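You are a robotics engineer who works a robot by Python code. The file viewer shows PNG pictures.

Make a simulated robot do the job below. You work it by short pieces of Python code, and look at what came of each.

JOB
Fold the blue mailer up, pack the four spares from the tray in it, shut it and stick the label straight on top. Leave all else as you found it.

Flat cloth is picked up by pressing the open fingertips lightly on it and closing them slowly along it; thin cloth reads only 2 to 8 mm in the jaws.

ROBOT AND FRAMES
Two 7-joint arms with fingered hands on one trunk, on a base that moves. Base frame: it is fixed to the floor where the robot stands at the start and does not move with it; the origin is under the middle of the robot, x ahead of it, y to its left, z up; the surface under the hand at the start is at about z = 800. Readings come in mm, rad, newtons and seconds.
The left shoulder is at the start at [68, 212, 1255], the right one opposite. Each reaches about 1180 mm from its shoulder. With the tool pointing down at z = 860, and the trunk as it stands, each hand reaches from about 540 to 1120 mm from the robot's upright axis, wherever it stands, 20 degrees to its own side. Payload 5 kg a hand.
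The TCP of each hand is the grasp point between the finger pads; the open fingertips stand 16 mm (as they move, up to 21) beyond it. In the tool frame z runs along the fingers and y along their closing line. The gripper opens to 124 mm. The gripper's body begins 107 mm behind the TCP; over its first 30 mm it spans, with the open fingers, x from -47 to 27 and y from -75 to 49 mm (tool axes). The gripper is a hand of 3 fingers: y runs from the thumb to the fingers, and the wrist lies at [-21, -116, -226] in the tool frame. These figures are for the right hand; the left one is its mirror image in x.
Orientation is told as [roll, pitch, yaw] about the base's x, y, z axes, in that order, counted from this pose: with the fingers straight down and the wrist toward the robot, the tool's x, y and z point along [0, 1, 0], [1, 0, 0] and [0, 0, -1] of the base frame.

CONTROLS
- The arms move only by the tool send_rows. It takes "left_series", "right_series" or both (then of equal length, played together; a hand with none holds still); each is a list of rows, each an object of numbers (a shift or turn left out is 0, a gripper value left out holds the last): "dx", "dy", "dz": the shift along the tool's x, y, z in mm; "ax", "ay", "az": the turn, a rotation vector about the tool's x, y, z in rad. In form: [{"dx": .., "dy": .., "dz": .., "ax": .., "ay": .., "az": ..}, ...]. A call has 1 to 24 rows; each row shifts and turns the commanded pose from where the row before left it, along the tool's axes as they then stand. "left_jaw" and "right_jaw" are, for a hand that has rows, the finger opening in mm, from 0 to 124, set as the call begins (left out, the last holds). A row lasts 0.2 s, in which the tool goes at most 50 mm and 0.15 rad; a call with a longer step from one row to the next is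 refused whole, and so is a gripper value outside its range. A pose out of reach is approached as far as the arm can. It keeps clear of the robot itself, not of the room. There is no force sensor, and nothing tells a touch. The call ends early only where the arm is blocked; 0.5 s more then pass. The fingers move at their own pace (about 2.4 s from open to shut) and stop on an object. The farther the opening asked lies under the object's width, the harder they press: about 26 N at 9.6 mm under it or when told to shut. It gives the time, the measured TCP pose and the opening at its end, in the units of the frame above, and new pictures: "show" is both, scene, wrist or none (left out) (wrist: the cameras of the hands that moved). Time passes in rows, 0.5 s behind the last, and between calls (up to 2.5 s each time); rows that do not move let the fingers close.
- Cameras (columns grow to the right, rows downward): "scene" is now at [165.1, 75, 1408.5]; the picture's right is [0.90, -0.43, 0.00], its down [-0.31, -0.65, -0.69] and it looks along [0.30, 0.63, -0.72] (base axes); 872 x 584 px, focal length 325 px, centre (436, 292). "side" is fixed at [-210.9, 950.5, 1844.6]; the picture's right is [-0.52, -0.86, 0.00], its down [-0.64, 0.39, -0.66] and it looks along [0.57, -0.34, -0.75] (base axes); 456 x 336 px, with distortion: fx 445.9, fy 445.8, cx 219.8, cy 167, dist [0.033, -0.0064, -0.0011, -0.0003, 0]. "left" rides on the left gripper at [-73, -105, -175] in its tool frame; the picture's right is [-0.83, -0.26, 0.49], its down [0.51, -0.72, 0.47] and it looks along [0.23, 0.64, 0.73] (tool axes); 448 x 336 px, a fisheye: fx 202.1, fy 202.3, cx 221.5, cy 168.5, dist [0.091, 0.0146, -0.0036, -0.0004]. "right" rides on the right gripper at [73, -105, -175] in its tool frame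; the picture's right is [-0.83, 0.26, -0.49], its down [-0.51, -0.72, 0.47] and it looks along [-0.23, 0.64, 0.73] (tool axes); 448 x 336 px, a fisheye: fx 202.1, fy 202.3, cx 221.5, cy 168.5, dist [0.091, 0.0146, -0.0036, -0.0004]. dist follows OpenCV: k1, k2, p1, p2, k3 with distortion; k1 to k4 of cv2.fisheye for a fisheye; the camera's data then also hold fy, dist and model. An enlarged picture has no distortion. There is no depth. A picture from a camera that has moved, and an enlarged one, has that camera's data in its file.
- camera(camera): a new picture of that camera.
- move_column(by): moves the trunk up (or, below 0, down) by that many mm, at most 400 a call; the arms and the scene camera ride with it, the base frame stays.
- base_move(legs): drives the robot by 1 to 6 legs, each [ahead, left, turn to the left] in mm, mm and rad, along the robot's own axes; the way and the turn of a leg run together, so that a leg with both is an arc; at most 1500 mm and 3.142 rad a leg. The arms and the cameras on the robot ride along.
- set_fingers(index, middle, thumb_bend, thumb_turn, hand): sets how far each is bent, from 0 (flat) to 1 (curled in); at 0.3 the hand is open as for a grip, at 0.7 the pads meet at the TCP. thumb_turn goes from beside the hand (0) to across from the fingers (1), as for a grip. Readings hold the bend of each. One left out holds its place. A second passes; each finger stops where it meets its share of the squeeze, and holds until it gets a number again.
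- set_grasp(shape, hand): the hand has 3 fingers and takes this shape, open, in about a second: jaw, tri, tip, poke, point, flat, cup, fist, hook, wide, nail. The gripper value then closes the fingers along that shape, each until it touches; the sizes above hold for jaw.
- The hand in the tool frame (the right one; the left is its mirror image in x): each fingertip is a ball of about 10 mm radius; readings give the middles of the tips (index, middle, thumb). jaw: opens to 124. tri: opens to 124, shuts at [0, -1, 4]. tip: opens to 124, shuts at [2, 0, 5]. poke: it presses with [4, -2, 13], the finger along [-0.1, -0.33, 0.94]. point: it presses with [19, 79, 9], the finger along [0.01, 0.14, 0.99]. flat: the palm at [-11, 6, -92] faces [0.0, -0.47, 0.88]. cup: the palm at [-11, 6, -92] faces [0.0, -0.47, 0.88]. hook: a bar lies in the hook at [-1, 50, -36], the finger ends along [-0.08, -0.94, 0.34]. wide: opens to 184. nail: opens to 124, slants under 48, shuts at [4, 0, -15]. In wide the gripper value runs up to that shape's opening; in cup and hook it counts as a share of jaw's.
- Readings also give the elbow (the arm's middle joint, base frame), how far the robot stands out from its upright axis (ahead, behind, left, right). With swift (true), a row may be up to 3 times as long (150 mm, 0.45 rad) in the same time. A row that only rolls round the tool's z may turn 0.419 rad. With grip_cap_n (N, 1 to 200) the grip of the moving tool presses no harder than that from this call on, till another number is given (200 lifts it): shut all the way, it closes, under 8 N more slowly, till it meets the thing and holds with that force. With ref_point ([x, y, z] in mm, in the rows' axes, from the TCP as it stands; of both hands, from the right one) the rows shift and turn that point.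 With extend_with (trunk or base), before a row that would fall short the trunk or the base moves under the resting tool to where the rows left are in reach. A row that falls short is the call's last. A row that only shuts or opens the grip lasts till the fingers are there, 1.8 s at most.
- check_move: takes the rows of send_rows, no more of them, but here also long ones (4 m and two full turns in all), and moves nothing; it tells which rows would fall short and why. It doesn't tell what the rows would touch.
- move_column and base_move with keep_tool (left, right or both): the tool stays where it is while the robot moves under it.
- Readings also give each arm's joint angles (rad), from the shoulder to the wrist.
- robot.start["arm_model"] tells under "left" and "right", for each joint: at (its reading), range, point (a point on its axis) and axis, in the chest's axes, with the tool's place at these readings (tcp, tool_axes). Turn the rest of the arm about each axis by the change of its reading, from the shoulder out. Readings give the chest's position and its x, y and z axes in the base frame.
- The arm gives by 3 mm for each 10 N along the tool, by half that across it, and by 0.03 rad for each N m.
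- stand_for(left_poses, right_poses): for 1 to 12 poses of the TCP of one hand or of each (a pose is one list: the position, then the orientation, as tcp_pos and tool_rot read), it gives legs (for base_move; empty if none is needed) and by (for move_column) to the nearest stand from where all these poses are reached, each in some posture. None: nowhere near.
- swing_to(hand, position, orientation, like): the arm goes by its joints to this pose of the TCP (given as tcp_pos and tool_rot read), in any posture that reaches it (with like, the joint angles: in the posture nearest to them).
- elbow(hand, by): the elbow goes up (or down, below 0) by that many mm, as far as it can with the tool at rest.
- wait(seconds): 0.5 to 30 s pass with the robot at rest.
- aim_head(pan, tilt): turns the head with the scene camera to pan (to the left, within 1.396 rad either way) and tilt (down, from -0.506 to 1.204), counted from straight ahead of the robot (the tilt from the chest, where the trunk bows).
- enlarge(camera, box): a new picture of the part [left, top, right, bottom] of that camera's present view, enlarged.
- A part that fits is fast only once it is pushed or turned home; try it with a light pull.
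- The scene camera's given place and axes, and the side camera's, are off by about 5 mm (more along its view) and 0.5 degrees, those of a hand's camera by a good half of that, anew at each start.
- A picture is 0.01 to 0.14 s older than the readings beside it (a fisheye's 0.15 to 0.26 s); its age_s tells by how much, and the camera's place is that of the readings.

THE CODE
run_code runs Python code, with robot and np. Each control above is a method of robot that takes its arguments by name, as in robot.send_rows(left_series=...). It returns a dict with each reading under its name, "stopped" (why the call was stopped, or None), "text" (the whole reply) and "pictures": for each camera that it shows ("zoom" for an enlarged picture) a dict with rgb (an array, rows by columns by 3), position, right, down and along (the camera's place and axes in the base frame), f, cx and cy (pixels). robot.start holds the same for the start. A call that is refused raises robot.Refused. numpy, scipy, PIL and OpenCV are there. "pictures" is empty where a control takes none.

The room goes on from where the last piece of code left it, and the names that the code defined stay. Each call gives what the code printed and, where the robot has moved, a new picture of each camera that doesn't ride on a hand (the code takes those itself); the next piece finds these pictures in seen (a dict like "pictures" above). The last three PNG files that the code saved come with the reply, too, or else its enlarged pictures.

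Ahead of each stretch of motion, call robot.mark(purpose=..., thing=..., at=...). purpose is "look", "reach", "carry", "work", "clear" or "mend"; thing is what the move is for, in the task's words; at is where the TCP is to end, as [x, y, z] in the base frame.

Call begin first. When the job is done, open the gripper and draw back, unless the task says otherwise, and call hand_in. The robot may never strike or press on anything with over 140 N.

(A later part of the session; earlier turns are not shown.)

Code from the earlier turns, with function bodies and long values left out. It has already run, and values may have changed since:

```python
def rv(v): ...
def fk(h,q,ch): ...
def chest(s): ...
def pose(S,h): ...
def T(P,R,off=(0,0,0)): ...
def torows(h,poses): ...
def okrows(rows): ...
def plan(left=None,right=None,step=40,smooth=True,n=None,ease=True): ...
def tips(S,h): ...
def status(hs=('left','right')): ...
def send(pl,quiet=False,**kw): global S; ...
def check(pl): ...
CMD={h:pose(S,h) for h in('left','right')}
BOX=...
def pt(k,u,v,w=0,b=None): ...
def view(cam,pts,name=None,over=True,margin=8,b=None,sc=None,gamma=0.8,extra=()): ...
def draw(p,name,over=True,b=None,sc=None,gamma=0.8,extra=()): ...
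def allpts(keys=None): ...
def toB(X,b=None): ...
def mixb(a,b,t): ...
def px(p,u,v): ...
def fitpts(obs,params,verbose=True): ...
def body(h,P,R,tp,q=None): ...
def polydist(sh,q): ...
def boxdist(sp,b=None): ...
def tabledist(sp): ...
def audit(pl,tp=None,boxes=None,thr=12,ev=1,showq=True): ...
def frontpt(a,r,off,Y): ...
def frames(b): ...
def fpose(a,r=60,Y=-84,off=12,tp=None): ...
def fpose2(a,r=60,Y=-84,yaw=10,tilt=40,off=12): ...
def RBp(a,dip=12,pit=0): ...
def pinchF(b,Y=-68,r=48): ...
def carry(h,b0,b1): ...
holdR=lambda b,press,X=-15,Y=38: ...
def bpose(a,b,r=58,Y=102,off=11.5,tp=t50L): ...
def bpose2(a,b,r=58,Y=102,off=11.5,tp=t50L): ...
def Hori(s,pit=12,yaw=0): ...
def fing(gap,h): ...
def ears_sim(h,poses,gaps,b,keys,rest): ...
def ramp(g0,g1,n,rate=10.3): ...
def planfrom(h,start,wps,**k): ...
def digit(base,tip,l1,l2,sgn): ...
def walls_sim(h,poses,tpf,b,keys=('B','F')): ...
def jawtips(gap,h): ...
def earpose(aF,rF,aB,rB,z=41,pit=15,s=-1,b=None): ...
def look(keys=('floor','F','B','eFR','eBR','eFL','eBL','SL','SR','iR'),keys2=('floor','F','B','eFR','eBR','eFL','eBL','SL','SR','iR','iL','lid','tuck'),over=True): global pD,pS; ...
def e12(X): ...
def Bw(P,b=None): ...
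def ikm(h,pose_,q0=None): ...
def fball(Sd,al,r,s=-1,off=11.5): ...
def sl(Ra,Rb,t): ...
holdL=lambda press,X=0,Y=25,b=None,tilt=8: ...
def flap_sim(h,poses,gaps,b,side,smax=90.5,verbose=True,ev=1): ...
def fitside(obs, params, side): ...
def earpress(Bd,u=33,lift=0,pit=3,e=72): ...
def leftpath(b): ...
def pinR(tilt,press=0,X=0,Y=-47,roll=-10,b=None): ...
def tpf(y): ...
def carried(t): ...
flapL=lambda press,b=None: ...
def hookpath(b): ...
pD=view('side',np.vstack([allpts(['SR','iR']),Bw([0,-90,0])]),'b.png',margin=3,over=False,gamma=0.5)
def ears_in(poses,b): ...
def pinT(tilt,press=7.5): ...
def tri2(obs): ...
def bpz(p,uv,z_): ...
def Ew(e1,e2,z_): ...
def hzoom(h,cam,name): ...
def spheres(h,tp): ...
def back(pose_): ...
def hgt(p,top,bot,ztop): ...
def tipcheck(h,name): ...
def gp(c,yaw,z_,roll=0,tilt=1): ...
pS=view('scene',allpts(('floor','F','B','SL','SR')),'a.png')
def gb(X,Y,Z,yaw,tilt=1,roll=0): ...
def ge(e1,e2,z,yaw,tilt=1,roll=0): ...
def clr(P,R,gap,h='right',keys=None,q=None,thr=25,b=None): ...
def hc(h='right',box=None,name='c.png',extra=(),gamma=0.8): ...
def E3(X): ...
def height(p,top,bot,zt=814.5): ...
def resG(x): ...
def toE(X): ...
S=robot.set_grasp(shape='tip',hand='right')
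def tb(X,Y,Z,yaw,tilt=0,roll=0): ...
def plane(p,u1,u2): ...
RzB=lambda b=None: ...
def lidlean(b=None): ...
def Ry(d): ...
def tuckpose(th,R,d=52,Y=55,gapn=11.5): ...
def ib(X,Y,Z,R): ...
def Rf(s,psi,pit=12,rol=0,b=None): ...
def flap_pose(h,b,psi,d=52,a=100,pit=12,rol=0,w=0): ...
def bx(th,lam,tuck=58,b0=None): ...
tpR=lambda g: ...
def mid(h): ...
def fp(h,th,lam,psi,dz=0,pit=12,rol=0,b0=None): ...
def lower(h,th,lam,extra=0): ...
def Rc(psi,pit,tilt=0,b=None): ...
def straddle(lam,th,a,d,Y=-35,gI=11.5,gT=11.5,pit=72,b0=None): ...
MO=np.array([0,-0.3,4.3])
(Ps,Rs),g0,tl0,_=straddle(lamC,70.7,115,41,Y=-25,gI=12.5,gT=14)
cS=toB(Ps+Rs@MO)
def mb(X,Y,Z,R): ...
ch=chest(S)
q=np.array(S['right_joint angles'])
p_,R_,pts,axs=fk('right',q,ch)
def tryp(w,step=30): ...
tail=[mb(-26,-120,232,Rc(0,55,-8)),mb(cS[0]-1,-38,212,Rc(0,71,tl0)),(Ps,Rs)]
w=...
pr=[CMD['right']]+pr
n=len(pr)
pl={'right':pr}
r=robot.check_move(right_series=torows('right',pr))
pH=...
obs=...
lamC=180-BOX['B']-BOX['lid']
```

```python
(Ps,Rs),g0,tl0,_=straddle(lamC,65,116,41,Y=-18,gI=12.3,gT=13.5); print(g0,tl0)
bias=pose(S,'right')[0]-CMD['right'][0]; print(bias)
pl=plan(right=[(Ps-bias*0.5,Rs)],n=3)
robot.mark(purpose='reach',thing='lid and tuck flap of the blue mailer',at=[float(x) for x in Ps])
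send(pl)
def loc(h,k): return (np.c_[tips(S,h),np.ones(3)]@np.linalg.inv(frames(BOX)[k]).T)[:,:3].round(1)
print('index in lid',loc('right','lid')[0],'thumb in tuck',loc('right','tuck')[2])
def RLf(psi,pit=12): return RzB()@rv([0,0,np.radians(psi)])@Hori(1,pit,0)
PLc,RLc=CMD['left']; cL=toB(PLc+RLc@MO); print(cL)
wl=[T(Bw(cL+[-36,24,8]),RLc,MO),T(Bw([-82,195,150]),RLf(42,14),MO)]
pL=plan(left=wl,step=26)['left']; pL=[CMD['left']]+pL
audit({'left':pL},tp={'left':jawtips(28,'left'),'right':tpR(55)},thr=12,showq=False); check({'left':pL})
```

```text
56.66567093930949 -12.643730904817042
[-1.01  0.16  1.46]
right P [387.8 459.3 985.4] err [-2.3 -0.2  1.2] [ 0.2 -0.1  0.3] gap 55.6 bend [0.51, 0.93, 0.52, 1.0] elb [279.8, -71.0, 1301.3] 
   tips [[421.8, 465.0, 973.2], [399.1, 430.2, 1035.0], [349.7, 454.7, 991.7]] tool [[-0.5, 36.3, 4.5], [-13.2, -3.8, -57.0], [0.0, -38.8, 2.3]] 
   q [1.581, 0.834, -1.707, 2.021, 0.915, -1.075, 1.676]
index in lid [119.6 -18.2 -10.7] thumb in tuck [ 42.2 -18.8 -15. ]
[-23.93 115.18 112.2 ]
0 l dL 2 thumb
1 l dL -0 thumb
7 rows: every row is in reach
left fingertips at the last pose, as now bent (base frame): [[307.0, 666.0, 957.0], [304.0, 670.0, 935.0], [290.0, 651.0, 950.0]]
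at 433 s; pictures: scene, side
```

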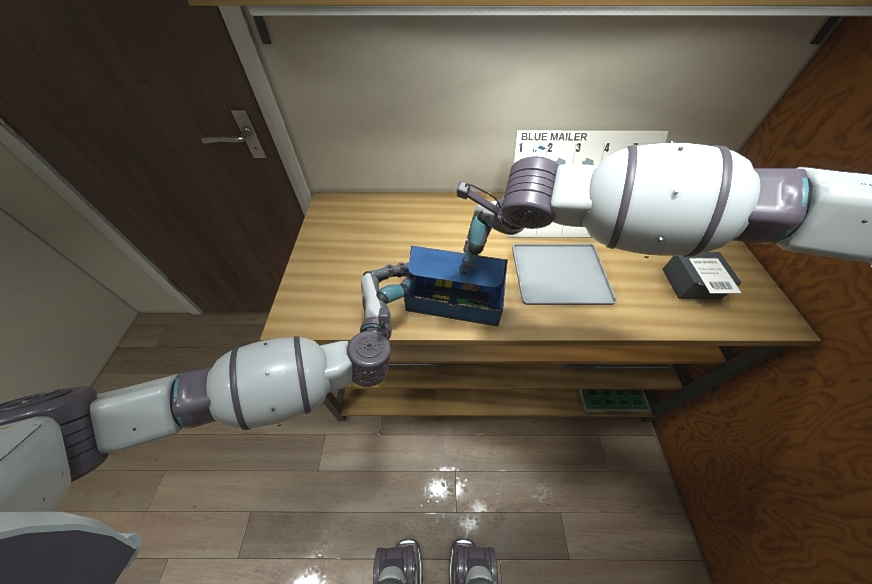

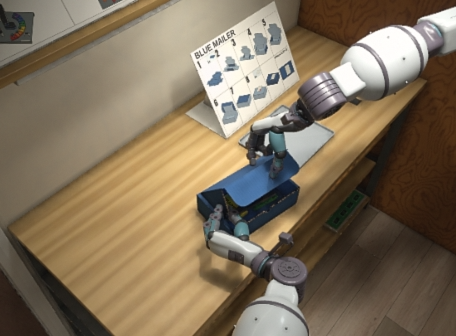

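```python
wl=[T(Bw(cL+[-32,8,6]),RLc,MO),T(Bw(cL+[-52,36,16]),RLf(54,12),MO),T(Bw([-85,205,152]),RLf(40,14),MO)]
pL=plan(left=wl,step=26)['left']; pL=[CMD['left']]+pL
audit({'left':pL},tp={'left':jawtips(32,'left'),'right':tpR(55)},thr=10,showq=False)
robot.mark(purpose='clear',thing='dust flap of the blue mailer',at=[float(x) for x in wl[-1][0]])
send({'left':pL},left_jaw=32,grip_cap_n=30)
status(('right',))
look(('floor','F','lid','tuck','dL','dR'))
pH=hc('left',[150,120,400,336]); draw(pH,'c.png',True,None,2,0.6)
```

```text
0 l dL 4 thumb
1 l dL 6 thumb
left P [294.  675.3 953.1] err [ 0.1 -1.2 -0.4] [-0.1 -0.1  0.1] gap 33.1 bend [0.6, 0.6, 0.59, 1.0] elb [-269.1, 982.1, 1178.2] 
   tips [[316.1, 690.0, 960.2], [312.8, 694.6, 937.3], [277.6, 653.4, 951.8]] tool [[-8.4, 25.8, 4.6], [15.1, 26.9, 4.7], [0.6, -27.2, 2.8]] 
   q [0.806, 1.127, -1.391, 2.051, 2.232, 0.646, 0.257]
right P [387.9 459.1 985.3] err [-2.2 -0.4  1.1] [ 0.2 -0.2  0.3] gap 55.3 bend [0.51, 0.93, 0.52, 1.0] elb [278.4, -70.0, 1302.8] 
   tips [[421.9, 464.8, 973.2], [399.1, 430.0, 1035.0], [349.3, 454.7, 990.4]] tool [[-0.5, 36.3, 4.5], [-13.2, -3.8, -57.0], [-0.2, -39.0, 3.5]] 
   q [1.578, 0.834, -1.709, 2.019, 0.913, -1.073, 1.677]
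L [[-64.0, 219.0, 160.0], [-66.0, 224.0, 137.0], [-107.0, 188.0, 151.0]] R [[12.0, -18.0, 173.0], [-16.0, -50.0, 234.0], [-62.0, -19.0, 190.0]]
at 436 s; pictures: scene, side, a.png, b.png, c.png
```

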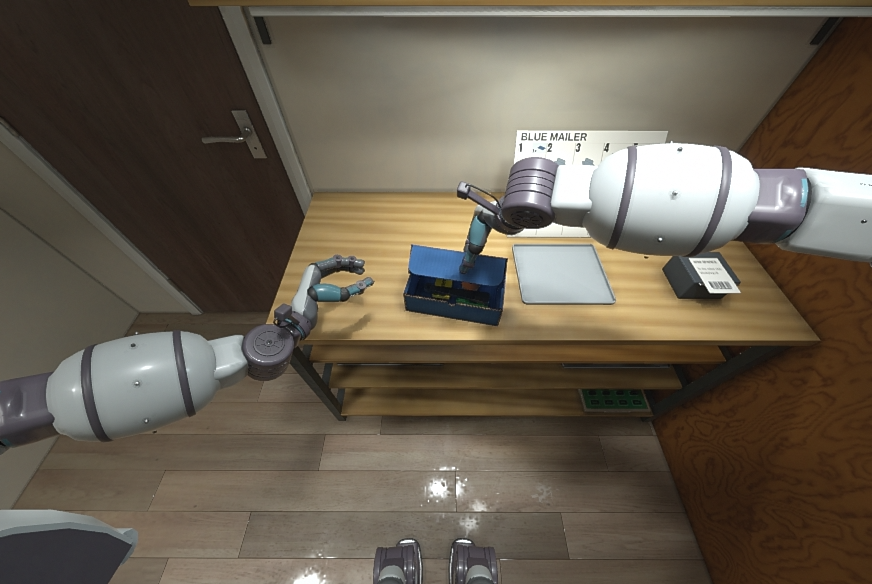

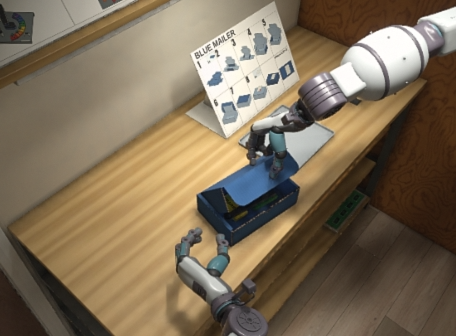

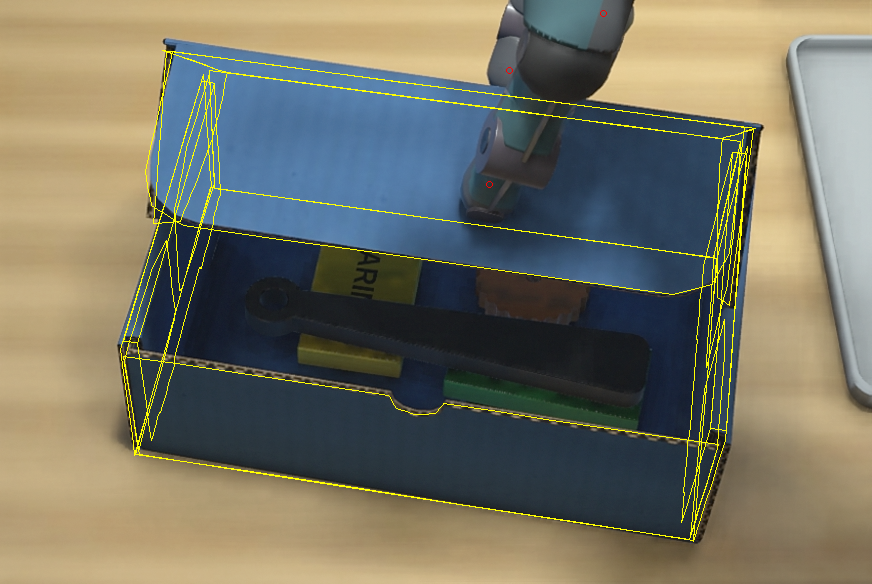

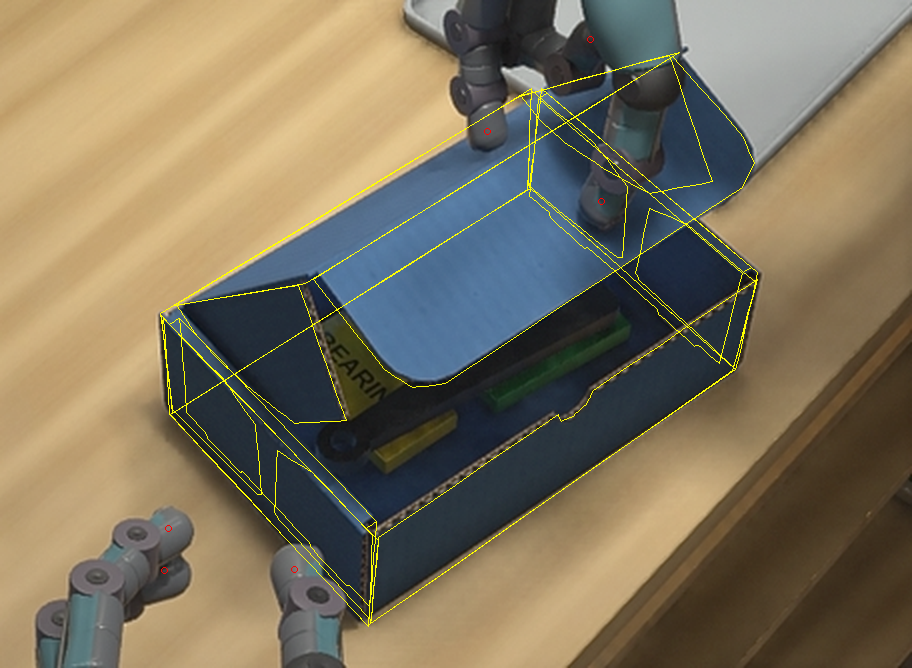

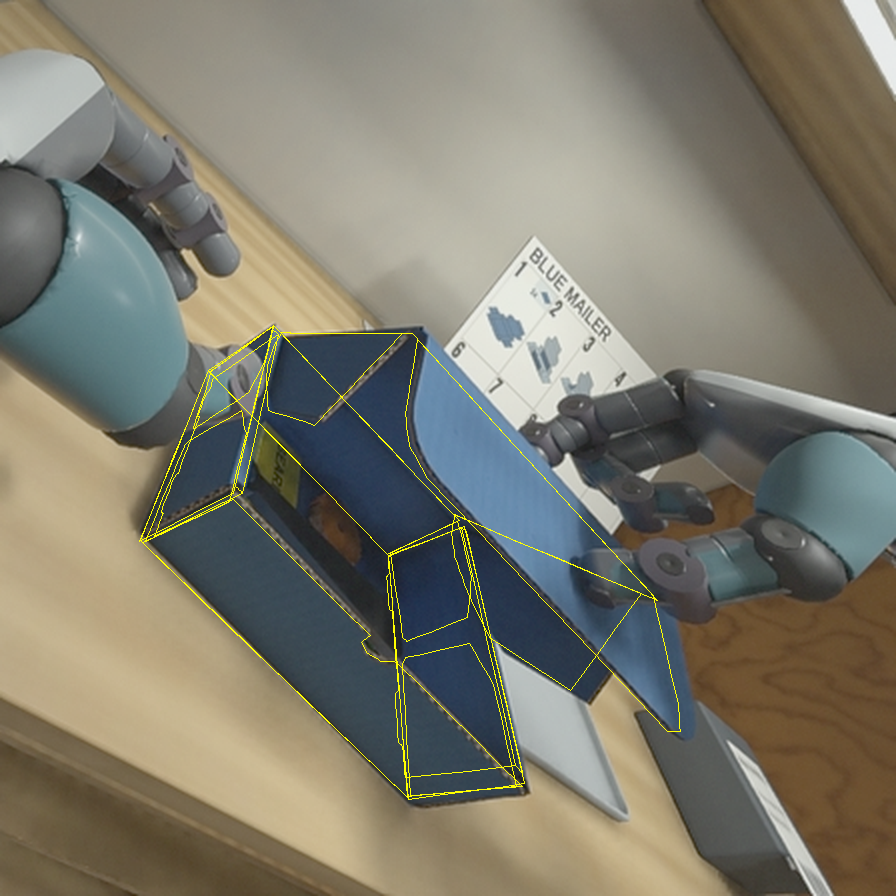

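```python
BOX['y']-=1.0
bias=np.array([-1.6,-0.2,1.2])
def stp(lam,th,a,d,gI=11,gT=11):
    (P,R),g,tl,b=straddle(lam,th,a,d,Y=-17,gI=gI,gT=gT); return (P-bias,R),g,tl,b
seq=[(47.8,67,119.5,41.5),(46.3,73,119.5,41.2),(44.5,80,120,41),(42.8,86,120,40.7),(42,89,120,40.5)]
pr=[]
for s_ in seq:
    p,g,tl,b=stp(*s_); pr.append(p); print(s_,round(g,1),round(tl,1))
print(okrows(torows('right',pr))); check({'right':pr})
```

```text
(47.8, 67, 119.5, 41.5) 51.9 -7.9
(46.3, 73, 119.5, 41.2) 50.5 -3.0
(44.5, 80, 120, 41) 48.4 3.1
(42.8, 86, 120, 40.7) 46.6 8.1
(42, 89, 120, 40.5) 45.6 10.6
True
5 rows: every row is in reach
right fingertips at the last pose, as now bent (base frame): [[416.0, 465.0, 965.0], [370.0, 427.0, 1011.0], [343.0, 455.0, 952.0]]
at 436 s; pictures: scene, side
```

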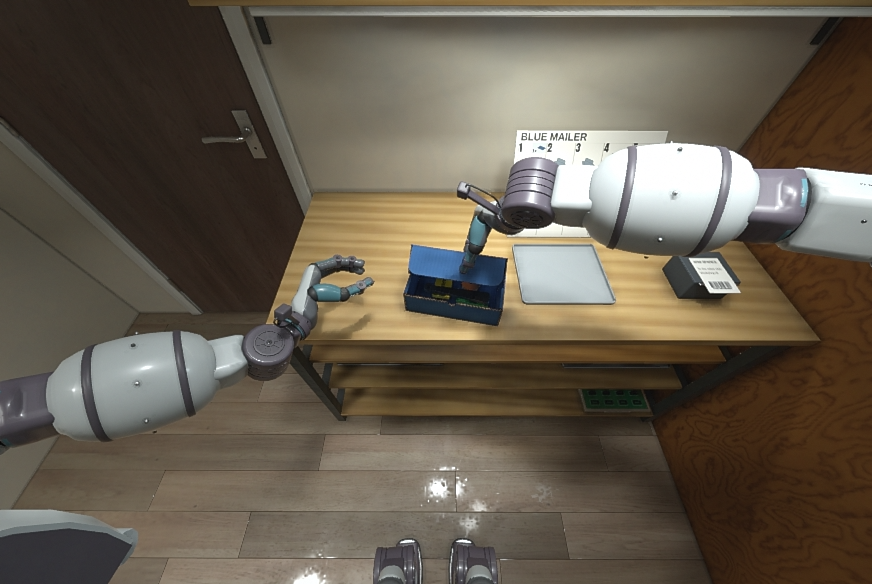

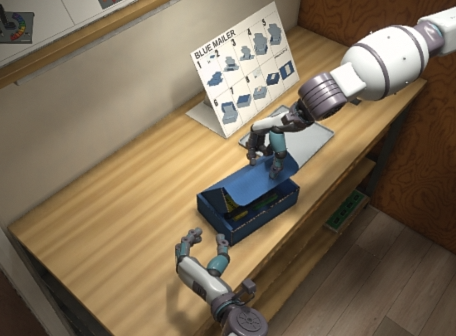

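```python
robot.mark(purpose='work',thing='tuck flap of the blue mailer',at=[float(x) for x in stp(20,106,121,38)[0][0]])
send({'right':pr},right_jaw=47,grip_cap_n=10)
BOX.update(lid=b['lid'],tuck=b['tuck'])
print('index in lid',loc('right','lid')[0],'thumb in tuck',loc('right','tuck')[2])
look(('floor','F','lid','tuck','dL','dR'))
pH=hc('left',[150,120,400,336]); draw(pH,'c.png',True,None,2,0.6)
```

```text
right P [378.6 457.  962.8] err [-1.2 -1.2  0.3] [ 0.2 -0.   0.1] gap 42.5 bend [0.56, 0.98, 0.57, 1.0] elb [265.7, -78.8, 1255.5] 
   tips [[409.8, 463.6, 964.1], [368.5, 422.7, 1019.4], [348.9, 454.4, 953.2]] tool [[0.9, 31.5, 5.1], [-12.9, -3.8, -65.6], [0.1, -31.0, 4.2]] 
   q [1.445, 0.848, -1.756, 2.178, 0.248, -1.185, 1.941]
index in lid [120.4 -17.   -9.8] thumb in tuck [ 39.7 -18.   -8.1]
L [[-63.0, 221.0, 161.0], [-66.0, 225.0, 138.0], [-106.0, 189.0, 152.0]] R [[-1.0, -17.0, 164.0], [-47.0, -52.0, 219.0], [-62.0, -18.0, 153.0]]
at 437 s; pictures: scene, side, a.png, b.png, c.png
```

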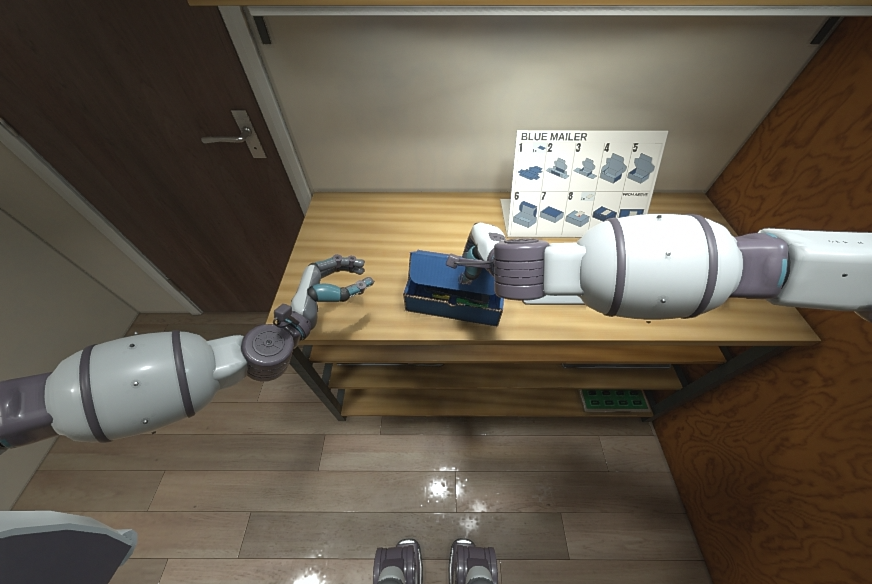

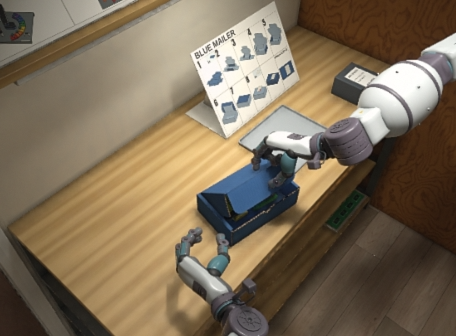

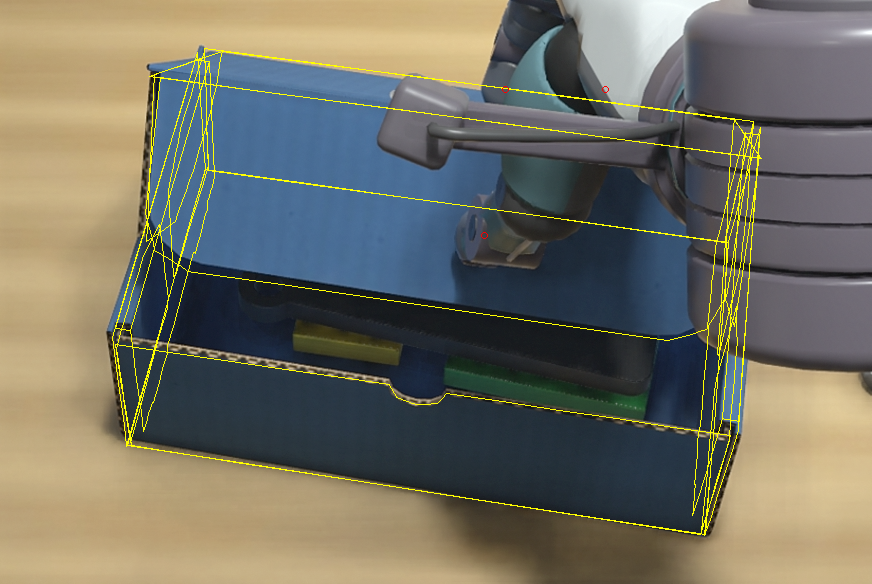

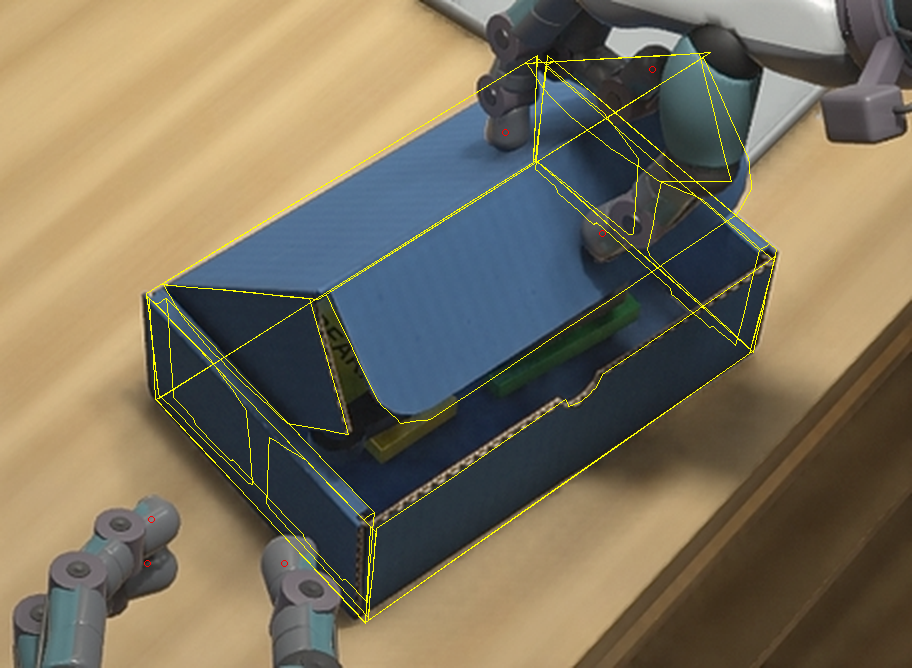

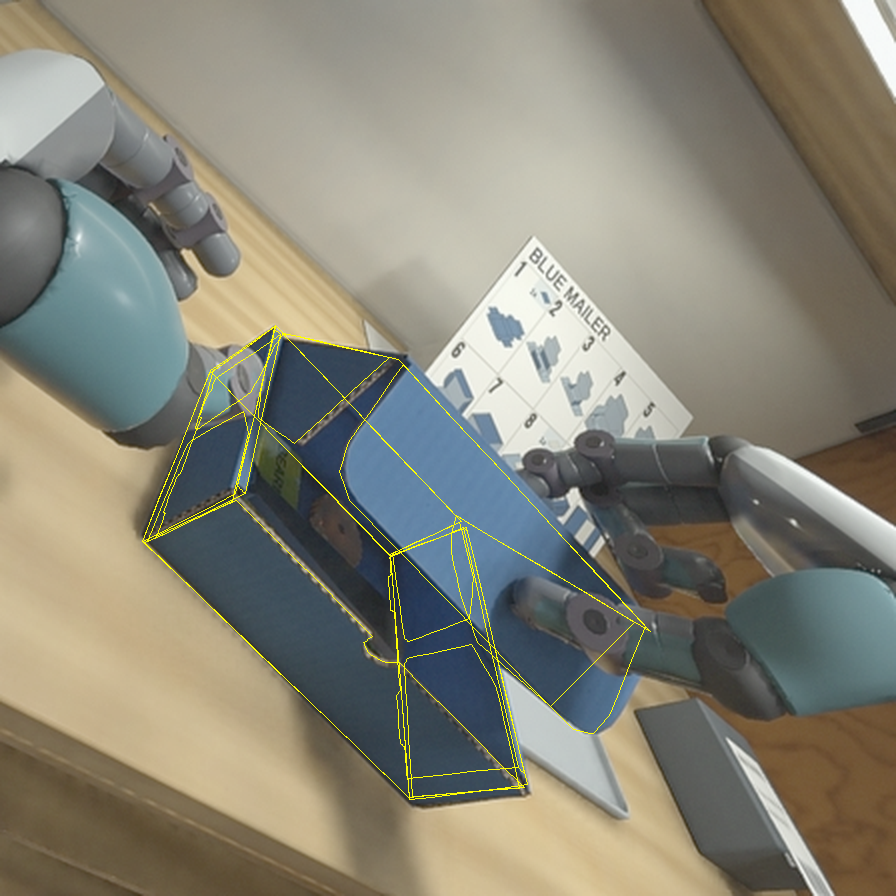

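```python
bias=pose(S,'right')[0]-CMD['right'][0]
seq=[(40.8,92,120.4,39.7),(38.5,97,120.6,39.4),(36,102,120.8,39.1),(33.5,105,121,39),(32.3,106,121,39)]
pr=[]
for s_ in seq:
    p,g,tl,b=stp(*s_,gI=9.8,gT=8.3); pr.append(p); print(s_,round(g,1),round(tl,1))
r=robot.check_move(right_series=torows('right',pr)); print(r['text'][:150])
if 'every row' in r['text'] and okrows(torows('right',pr)):
    send({'right':pr},right_jaw=41)
    BOX.update(lid=b['lid'],tuck=b['tuck'])
    print('index in lid',loc('right','lid')[0],'thumb in tuck',loc('right','tuck')[2],'tip',toB(pt('tuck',69,0)).round(1))
    look(('floor','F','lid','tuck','dL','dR'))
    pH=hc('left',[150,120,400,336]); draw(pH,'c.png',True,None,2,0.6)
```

```text
(40.8, 92, 120.4, 39.7) 41.2 14.8
(38.5, 97, 120.6, 39.4) 39.2 20.1
(36, 102, 120.8, 39.1) 37.2 25.6
(33.5, 105, 121, 39) 36.0 30.0
(32.3, 106, 121, 39) 35.6 31.9
every row is in reach
right fingertips at the last pose, as now bent (base frame): [[399.0, 464.0, 951.0], [341.0, 421.0, 987.0], [346.0, 456.0, 919.0
right P [369.  457.9 940.2] err [-2.1 -0.3  1.5] [-0.2  0.4  0.3] gap 41.2 bend [0.56, 0.96, 0.56, 1.0] elb [249.3, -70.9, 1199.0] 
   tips [[395.6, 464.4, 952.5], [341.3, 422.1, 985.1], [344.1, 456.6, 922.6]] tool [[1.5, 29.6, 4.4], [-13.2, -4.2, -62.3], [1.4, -30.4, 2.6]] 
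   q [1.295, 0.81, -1.848, 2.178, -0.339, -1.337, 2.077]
index in lid [122.6 -14.3 -12.6] thumb in tuck [ 38.7 -15.3 -11.8] tip [-63.8  -0.   89.7]
L [[-63.0, 221.0, 161.0], [-66.0, 226.0, 138.0], [-106.0, 189.0, 152.0]] R [[-15.0, -14.0, 152.0], [-74.0, -49.0, 185.0], [-67.0, -15.0, 122.0]]
at 439 s; pictures: scene, side, a.png, b.png, c.png
```

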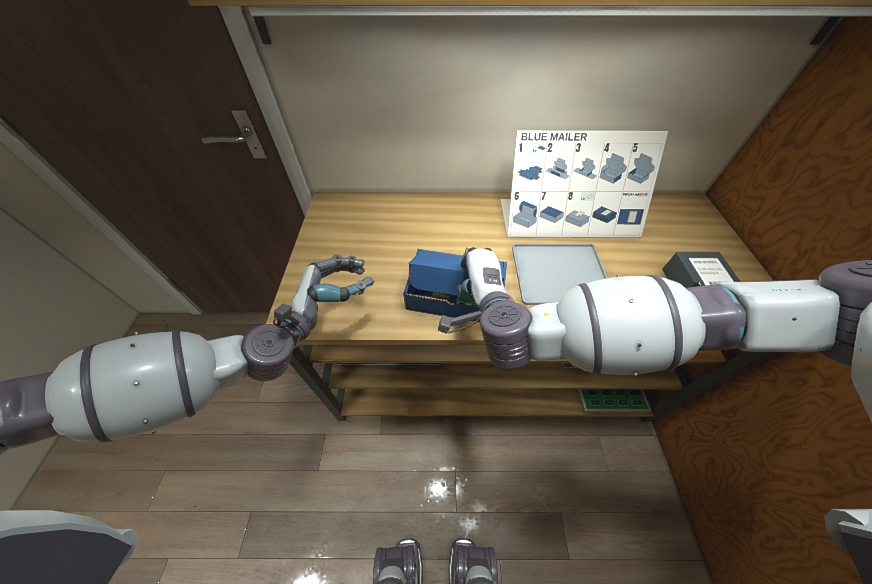

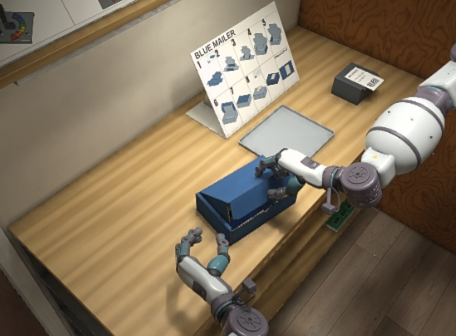

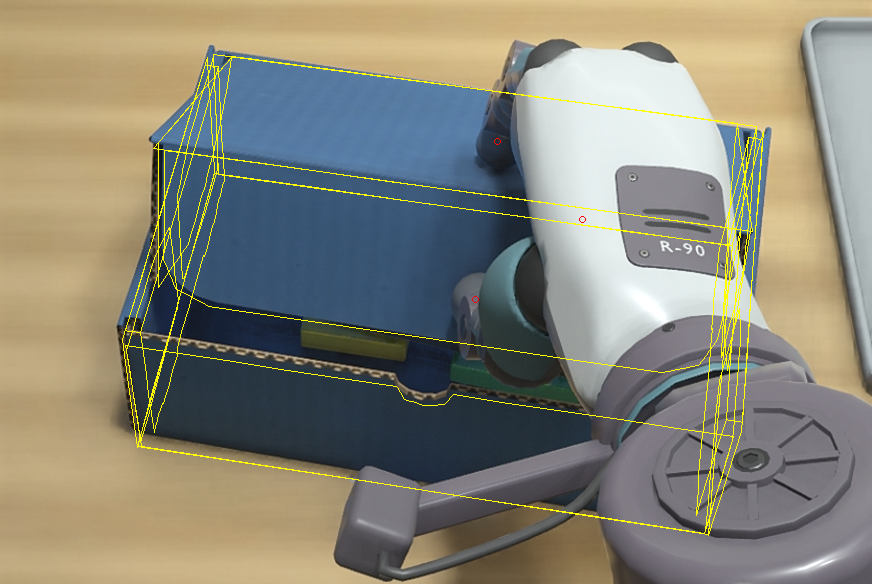

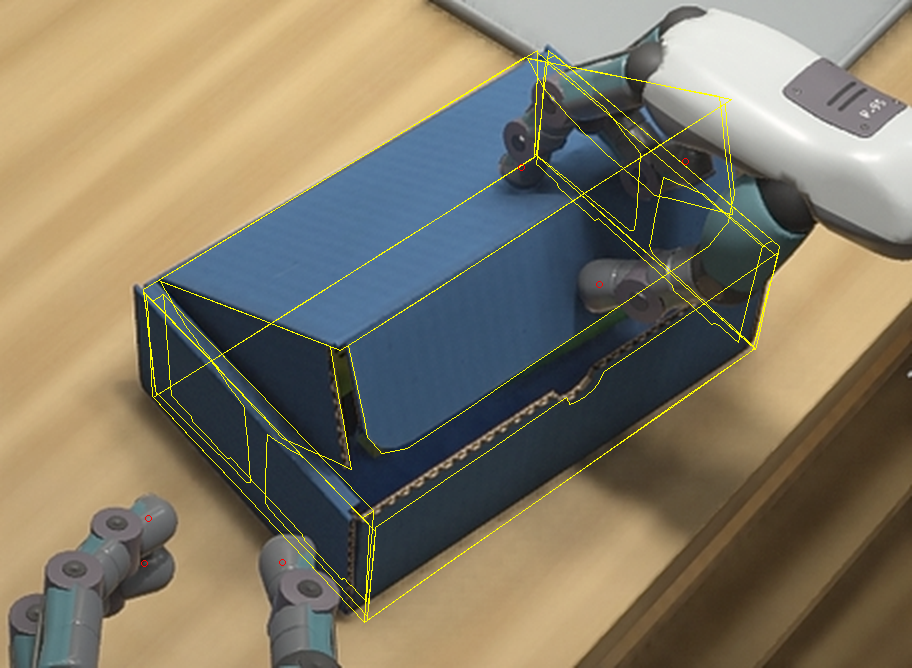

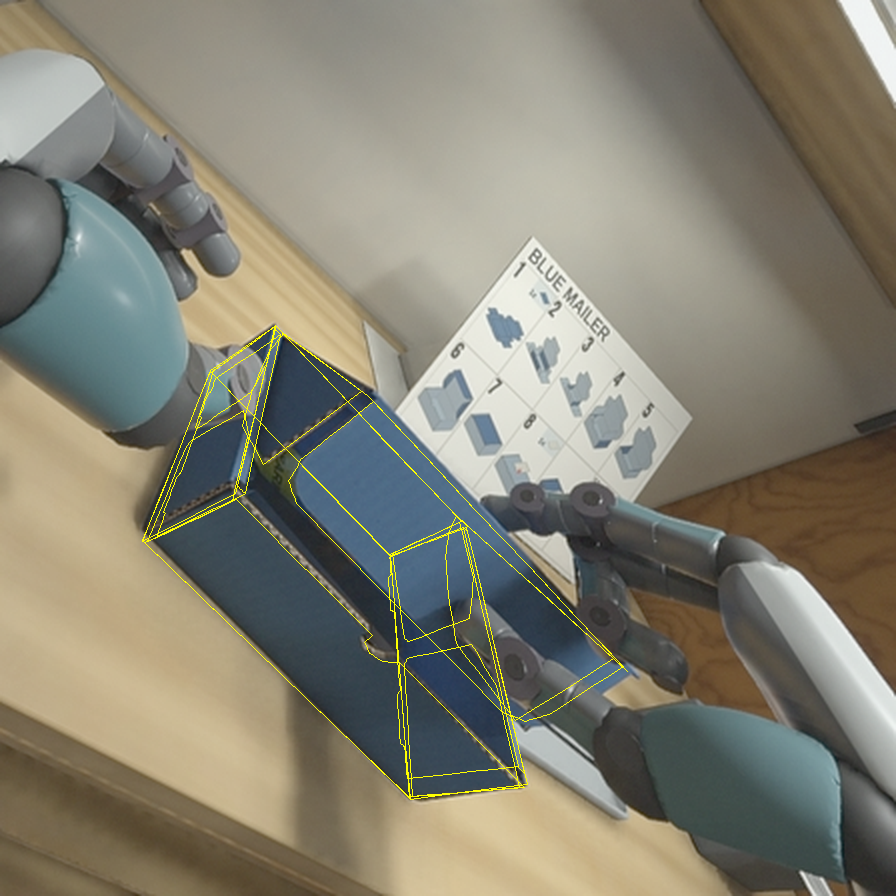

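```python
obs=[(pS,(136,432),'F',(0,-118.3)),(pS,(423,393),'F',(65,0)),(pS,(125,331),'F',(76,-118.3)),
(pD,(353,513),'F',(76,-118.3)),(pD,(349,608),'F',(0,-118.3)),(pD,(570,397),'F',(65,0)),(pD,(752,345),'F',(0,118.3)),
(pS,(152,140),'lid',(150,110)),(pD,(332,348),'lid',(150,110)),(pD,(160,281),'lid',(0,110)),(pH,(370,392),'lid',(150,110)),
(pS,(205,302),'tuck',(69,88)),(pD,(396,449),'tuck',(69,88)),(pH,(306,508),'tuck',(69,88)),(pH,(522,718),'tuck',(69,-88)),(pH,(237,487),'F',(76,-118.3)),(pH,(527,783),'F',(76,118.3))]
fitpts(obs,['x','y','yaw','lid','tuck'])
lamC=180-BOX['B']-BOX['lid']; print('lam',lamC,'tip',toB(pt('tuck',69,0)).round(1),'wall',toB(pt('F',76,0)).round(1))
print('index in lid',loc('right','lid')[0],'thumb in tuck',loc('right','tuck')[2])
Pm,Rm=pose(S,'right')
def abouthinge(P,R,deg):
    Hh=frames(BOX)['lid'][:3,3]; M=RzB()@Ry(-deg)@RzB().T; return (Hh+M@(P-Hh),M@R)
tpr=np.array(S['right_fingertips']); tpr[1]=[-13,8,-50]
for lam in(28,25,22,19):
    b=dict(BOX); b['lid']=180-b['B']-lam
    d=boxdist(body('right',*abouthinge(Pm,Rm,lamC-lam),tpr),b); print(lam,'tip',toB(pt('tuck',69,0,0,b)).round(1),{k:(round(v[0]),v[1]) for k,v in d.items() if v[0]<25 and k in('F','SR','tR','lid','tuck')},toB(abouthinge(tips(S,'right')[2],Rm,lamC-lam)[0]).round())
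```

```text
{'x': 412.3, 'y': 481.27, 'yaw': 6.6, 'lid': 61.34, 'tuck': 99.16} res [2.5 1.5 0.8 5.1 3.3 1.8 3.2 2.9 3.6 5.5 3.3 0.7 5.2 3.8 6.6 0.2 2.7]
lam 32.78 tip [-71.4  -0.   93.8] wall [-79.7   0.   77.5]
index in lid [126.1 -14.8  -9.4] thumb in tuck [ 42.8 -16.7 -10.6]
28 tip [-72.4  -0.   80.9] {'F': (20, 'thumb'), 'lid': (-2, 'index'), 'tuck': (-2, 'thumb')} [-74. -17. 109.]
25 tip [-72.4  -0.   72.8] {'F': (12, 'thumb'), 'lid': (-2, 'index'), 'tuck': (-2, 'thumb')} [-75. -17. 101.]
22 tip [-72.1  -0.   64.7] {'F': (3, 'thumb'), 'lid': (-2, 'index'), 'tuck': (-2, 'thumb')} [-77. -17.  93.]
19 tip [-71.3  -0.   56.7] {'F': (-5, 'thumb'), 'lid': (-2, 'index'), 'tuck': (-2, 'thumb')} [-77. -17.  84.]
at 439 s; pictures: none, as the robot has not moved
```

```python
bias=pose(S,'right')[0]-CMD['right'][0]
pr=[]
for s_ in [(31.8,102,126,42.5),(29.8,105,126,42),(27.3,106,126,41.5),(25,105.5,126,41),(23.8,105,126,40.5)]:
    (P,R),g,tl,b=straddle(*s_,Y=-15.7,gI=9.4,gT=10.2); pr.append((P-bias,R)); print(s_,round(g,1),round(tl,1),boxdist(body('right',P,R,tpr),b)['F'])
print([ (round(np.linalg.norm([r['dx'],r['dy'],r['dz']]),1),round(np.degrees(np.linalg.norm([r['ax'],r['ay'],r['az']])),1)) for r in torows('right',pr)])
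r=robot.check_move(right_series=torows('right',pr)); print(r['text'][:150])
if 'every row' in r['text'] and okrows(torows('right',pr)):
    send({'right':pr},right_jaw=37)
    BOX.update(lid=b['lid'],tuck=b['tuck'])
    print('index in lid',loc('right','lid')[0],'thumb in tuck',loc('right','tuck')[2],'tip',toB(pt('tuck',69,0)).round(1))
    look(('floor','F','lid','tuck','dL','dR'),over=False)
    pH=hc('left',[170,190,370,336]); draw(pH,'c.png',False,None,2,0.6)
```

```text
(31.8, 102, 126, 42.5) 38.2 34.8 (np.float64(30.149381029766122), 'thumb')
(29.8, 105, 126, 42) 36.9 38.6 (np.float64(23.91965870542207), 'thumb')
(27.3, 106, 126, 41.5) 36.2 41.5 (np.float64(17.15923442097224), 'thumb')
(25, 105.5, 126, 41) 36.0 43.1 (np.float64(11.39329069088081), 'thumb')
(23.8, 105, 126, 40.5) 35.7 43.7 (np.float64(8.600546291588888), 'thumb')
[(np.float64(2.4), np.float64(3.1)), (np.float64(5.1), np.float64(3.8)), (np.float64(6.0), np.float64(2.9)), (np.float64(5.4), np.float64(1.6)), (np.float64(2.7), np.float64(0.5))]
every row is in reach
right fingertips at the last pose, as now bent (base frame): [[388.0, 464.0, 936.0], [326.0, 422.0, 957.0], [343.0, 458.0, 896.0
right P [362.7 457.  920.2] err [-1.3 -1.6  1.5] [0.2 0.3 0.1] gap 36.9 bend [0.57, 0.98, 0.58, 1.0] elb [239.8, -57.0, 1163.9] 
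   tips [[386.2, 461.4, 936.5], [323.2, 419.7, 960.0], [344.5, 457.0, 899.0]] tool [[0.2, 28.5, 4.9], [-12.5, -4.2, -66.0], [1.0, -27.7, 3.5]] 
   q [1.201, 0.761, -1.901, 2.107, -0.644, -1.456, 2.135]
index in lid [125.4 -16.7 -10.4] thumb in tuck [ 39.7 -16.3  -9.2] tip [-65.4  -0.   68.2]
L [[-72.0, 219.0, 161.0], [-74.0, 224.0, 138.0], [-114.0, 187.0, 152.0]] R [[-28.0, -17.0, 136.0], [-96.0, -51.0, 159.0], [-70.0, -16.0, 98.0]]
at 440 s; pictures: scene, side, a.png, b.png, c.png
```

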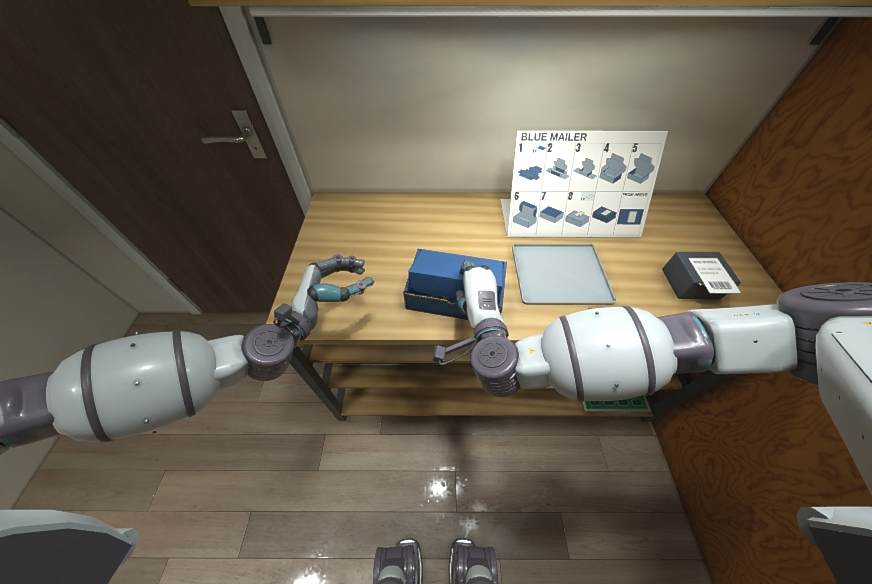

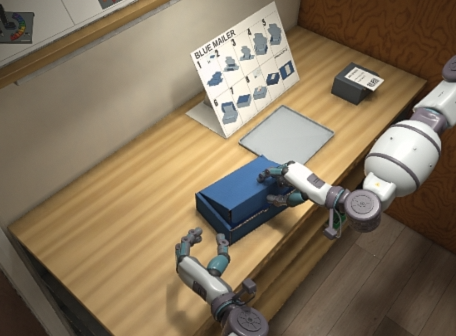

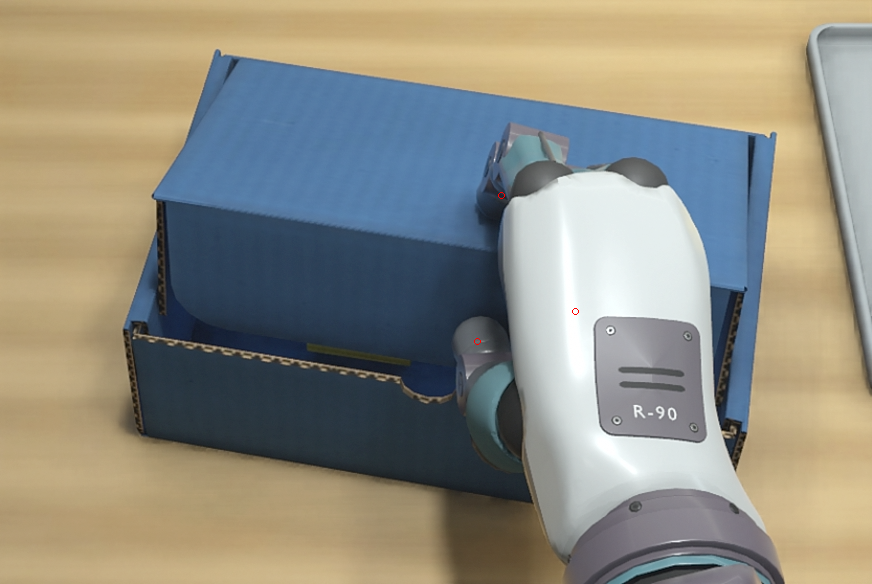

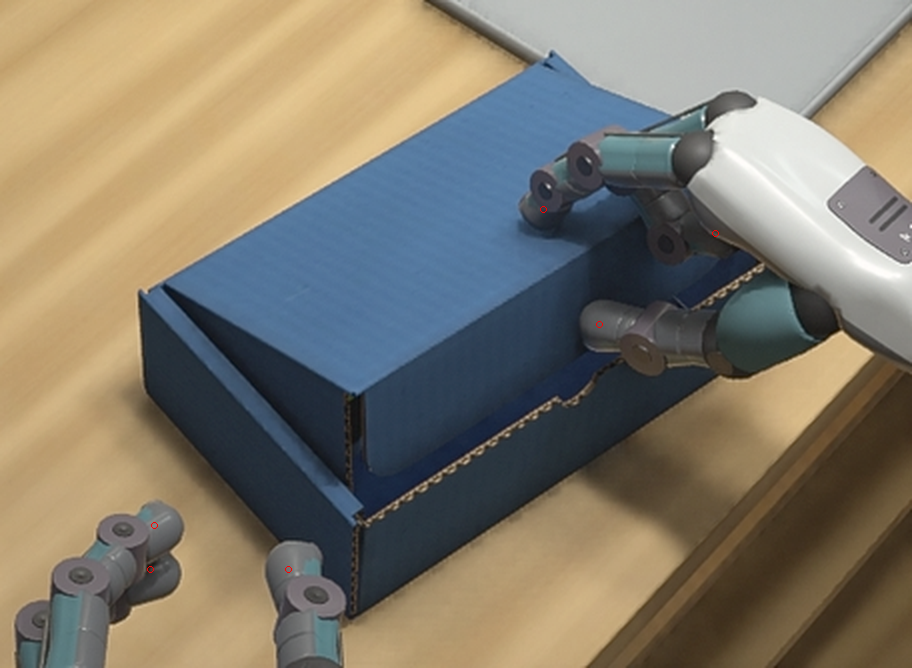

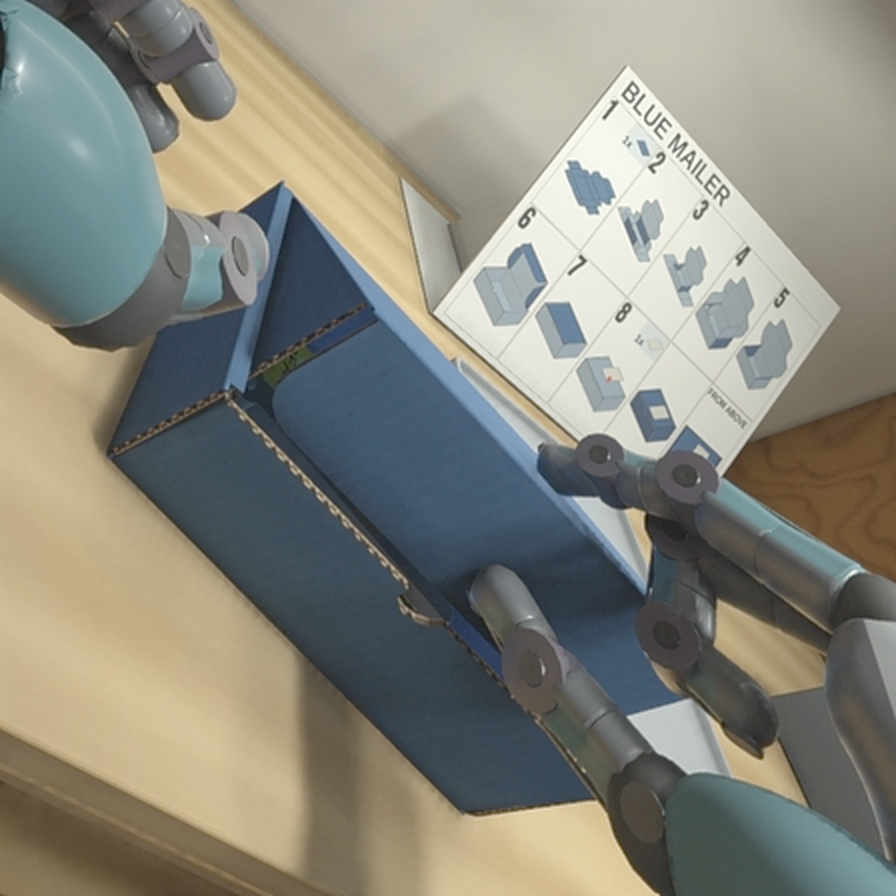

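```python
Pm,Rm=pose(S,'right'); bias=Pm-CMD['right'][0]; IO=np.array(S['right_fingertips'][0]); li=loc('right','lid')[0]
pr=[]; boxes=[]
for lam,tl in[(23.6,37),(22.5,29.5),(20,22),(16,15),(11,9),(6,5),(2,3),(-0.8,2),(-2,2)]:
    b=dict(BOX); b['lid']=180-b['B']-lam; b['tuck']=float(np.interp(lam,[0,24],[83,95])); boxes.append(b)
    P,R=T(pt('lid',li[0]-(43-tl-(23.8-lam))*0.12,li[1],-10.2,b),Rc(0,72,tl),IO); pr.append((P-bias,R))
    d=boxdist(body('right',P,R,tpr),b); print(lam,toB(P+R@IO).round(1),{k:(round(v[0]),v[1]) for k,v in d.items() if v[0]<20 and k in('F','SR','tR','lid','tuck')})
r=robot.check_move(right_series=torows('right',pr)); print(r['text'][:150],okrows(torows('right',pr)))
if 'every row' in r['text'] and okrows(torows('right',pr)):
    robot.mark(purpose='work',thing='lid of the blue mailer',at=[float(x) for x in pr[-1][0]])
    send({'right':pr})
    BOX.update(lid=b['lid'],tuck=b['tuck'])
    look(('floor','F','lid','SL','SR','B'),over=False)
    pH=hc('left',[170,190,370,336]); draw(pH,'c.png',False,None,2,0.6)
```

```text
23.6 [-27.8 -16.7 135.1] {'F': (12, 'thumb'), 'lid': (0, 'index'), 'tuck': (-3, 'thumb')}
22.5 [-28.2 -16.7 132.7] {'F': (16, 'thumb'), 'lid': (0, 'index'), 'tuck': (3, 'thumb')}
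20 [-30.1 -16.7 127.6] {'F': (19, 'thumb'), 'lid': (0, 'index'), 'tuck': (8, 'thumb')}
16 [-33.  -16.7 119.5] {'F': (19, 'thumb'), 'lid': (0, 'index'), 'tuck': (13, 'thumb')}
11 [-36.3 -16.7 109.3] {'F': (17, 'thumb'), 'lid': (0, 'index'), 'tuck': (17, 'thumb')}
6 [-38.9 -16.7  98.8] {'F': (14, 'thumb'), 'lid': (0, 'index'), 'tuck': (19, 'index')}
2 [-40.4 -16.7  90.3] {'F': (11, 'thumb'), 'lid': (0, 'index'), 'tuck': (19, 'index')}
-0.8 [-41.2 -16.7  84.3] {'F': (10, 'thumb'), 'lid': (0, 'index'), 'tuck': (19, 'index')}
-2 [-41.5 -16.7  81.7] {'F': (9, 'thumb'), 'lid': (0, 'index'), 'tuck': (18, 'index')}
every row is in reach
right fingertips at the last pose, as now bent (base frame): [[373.0, 462.0, 881.0], [343.0, 424.0, 943.0], [318.0, 455.0, 881.0 True
right P [345.7 455.6 888.7] err [-0.3 -0.9  4.4] [ 0.2 -0.2 -0.3] gap 36.9 bend [0.59, 0.93, 0.58, 1.0] elb [260.1, -67.6, 1225.2] 
   tips [[371.2, 461.0, 884.7], [342.4, 425.5, 939.3], [317.0, 453.4, 884.0]] tool [[0.9, 25.8, 5.5], [-12.2, -4.6, -57.5], [-0.2, -28.9, 3.7]] 
   q [1.365, 0.815, -1.785, 2.117, 0.291, -1.143, 1.983]
L [[-72.0, 219.0, 161.0], [-74.0, 224.0, 138.0], [-114.0, 187.0, 152.0]] R [[-43.0, -15.0, 84.0], [-76.0, -47.0, 139.0], [-98.0, -17.0, 84.0]]
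at 442 s; pictures: scene, side, a.png, b.png, c.png
```

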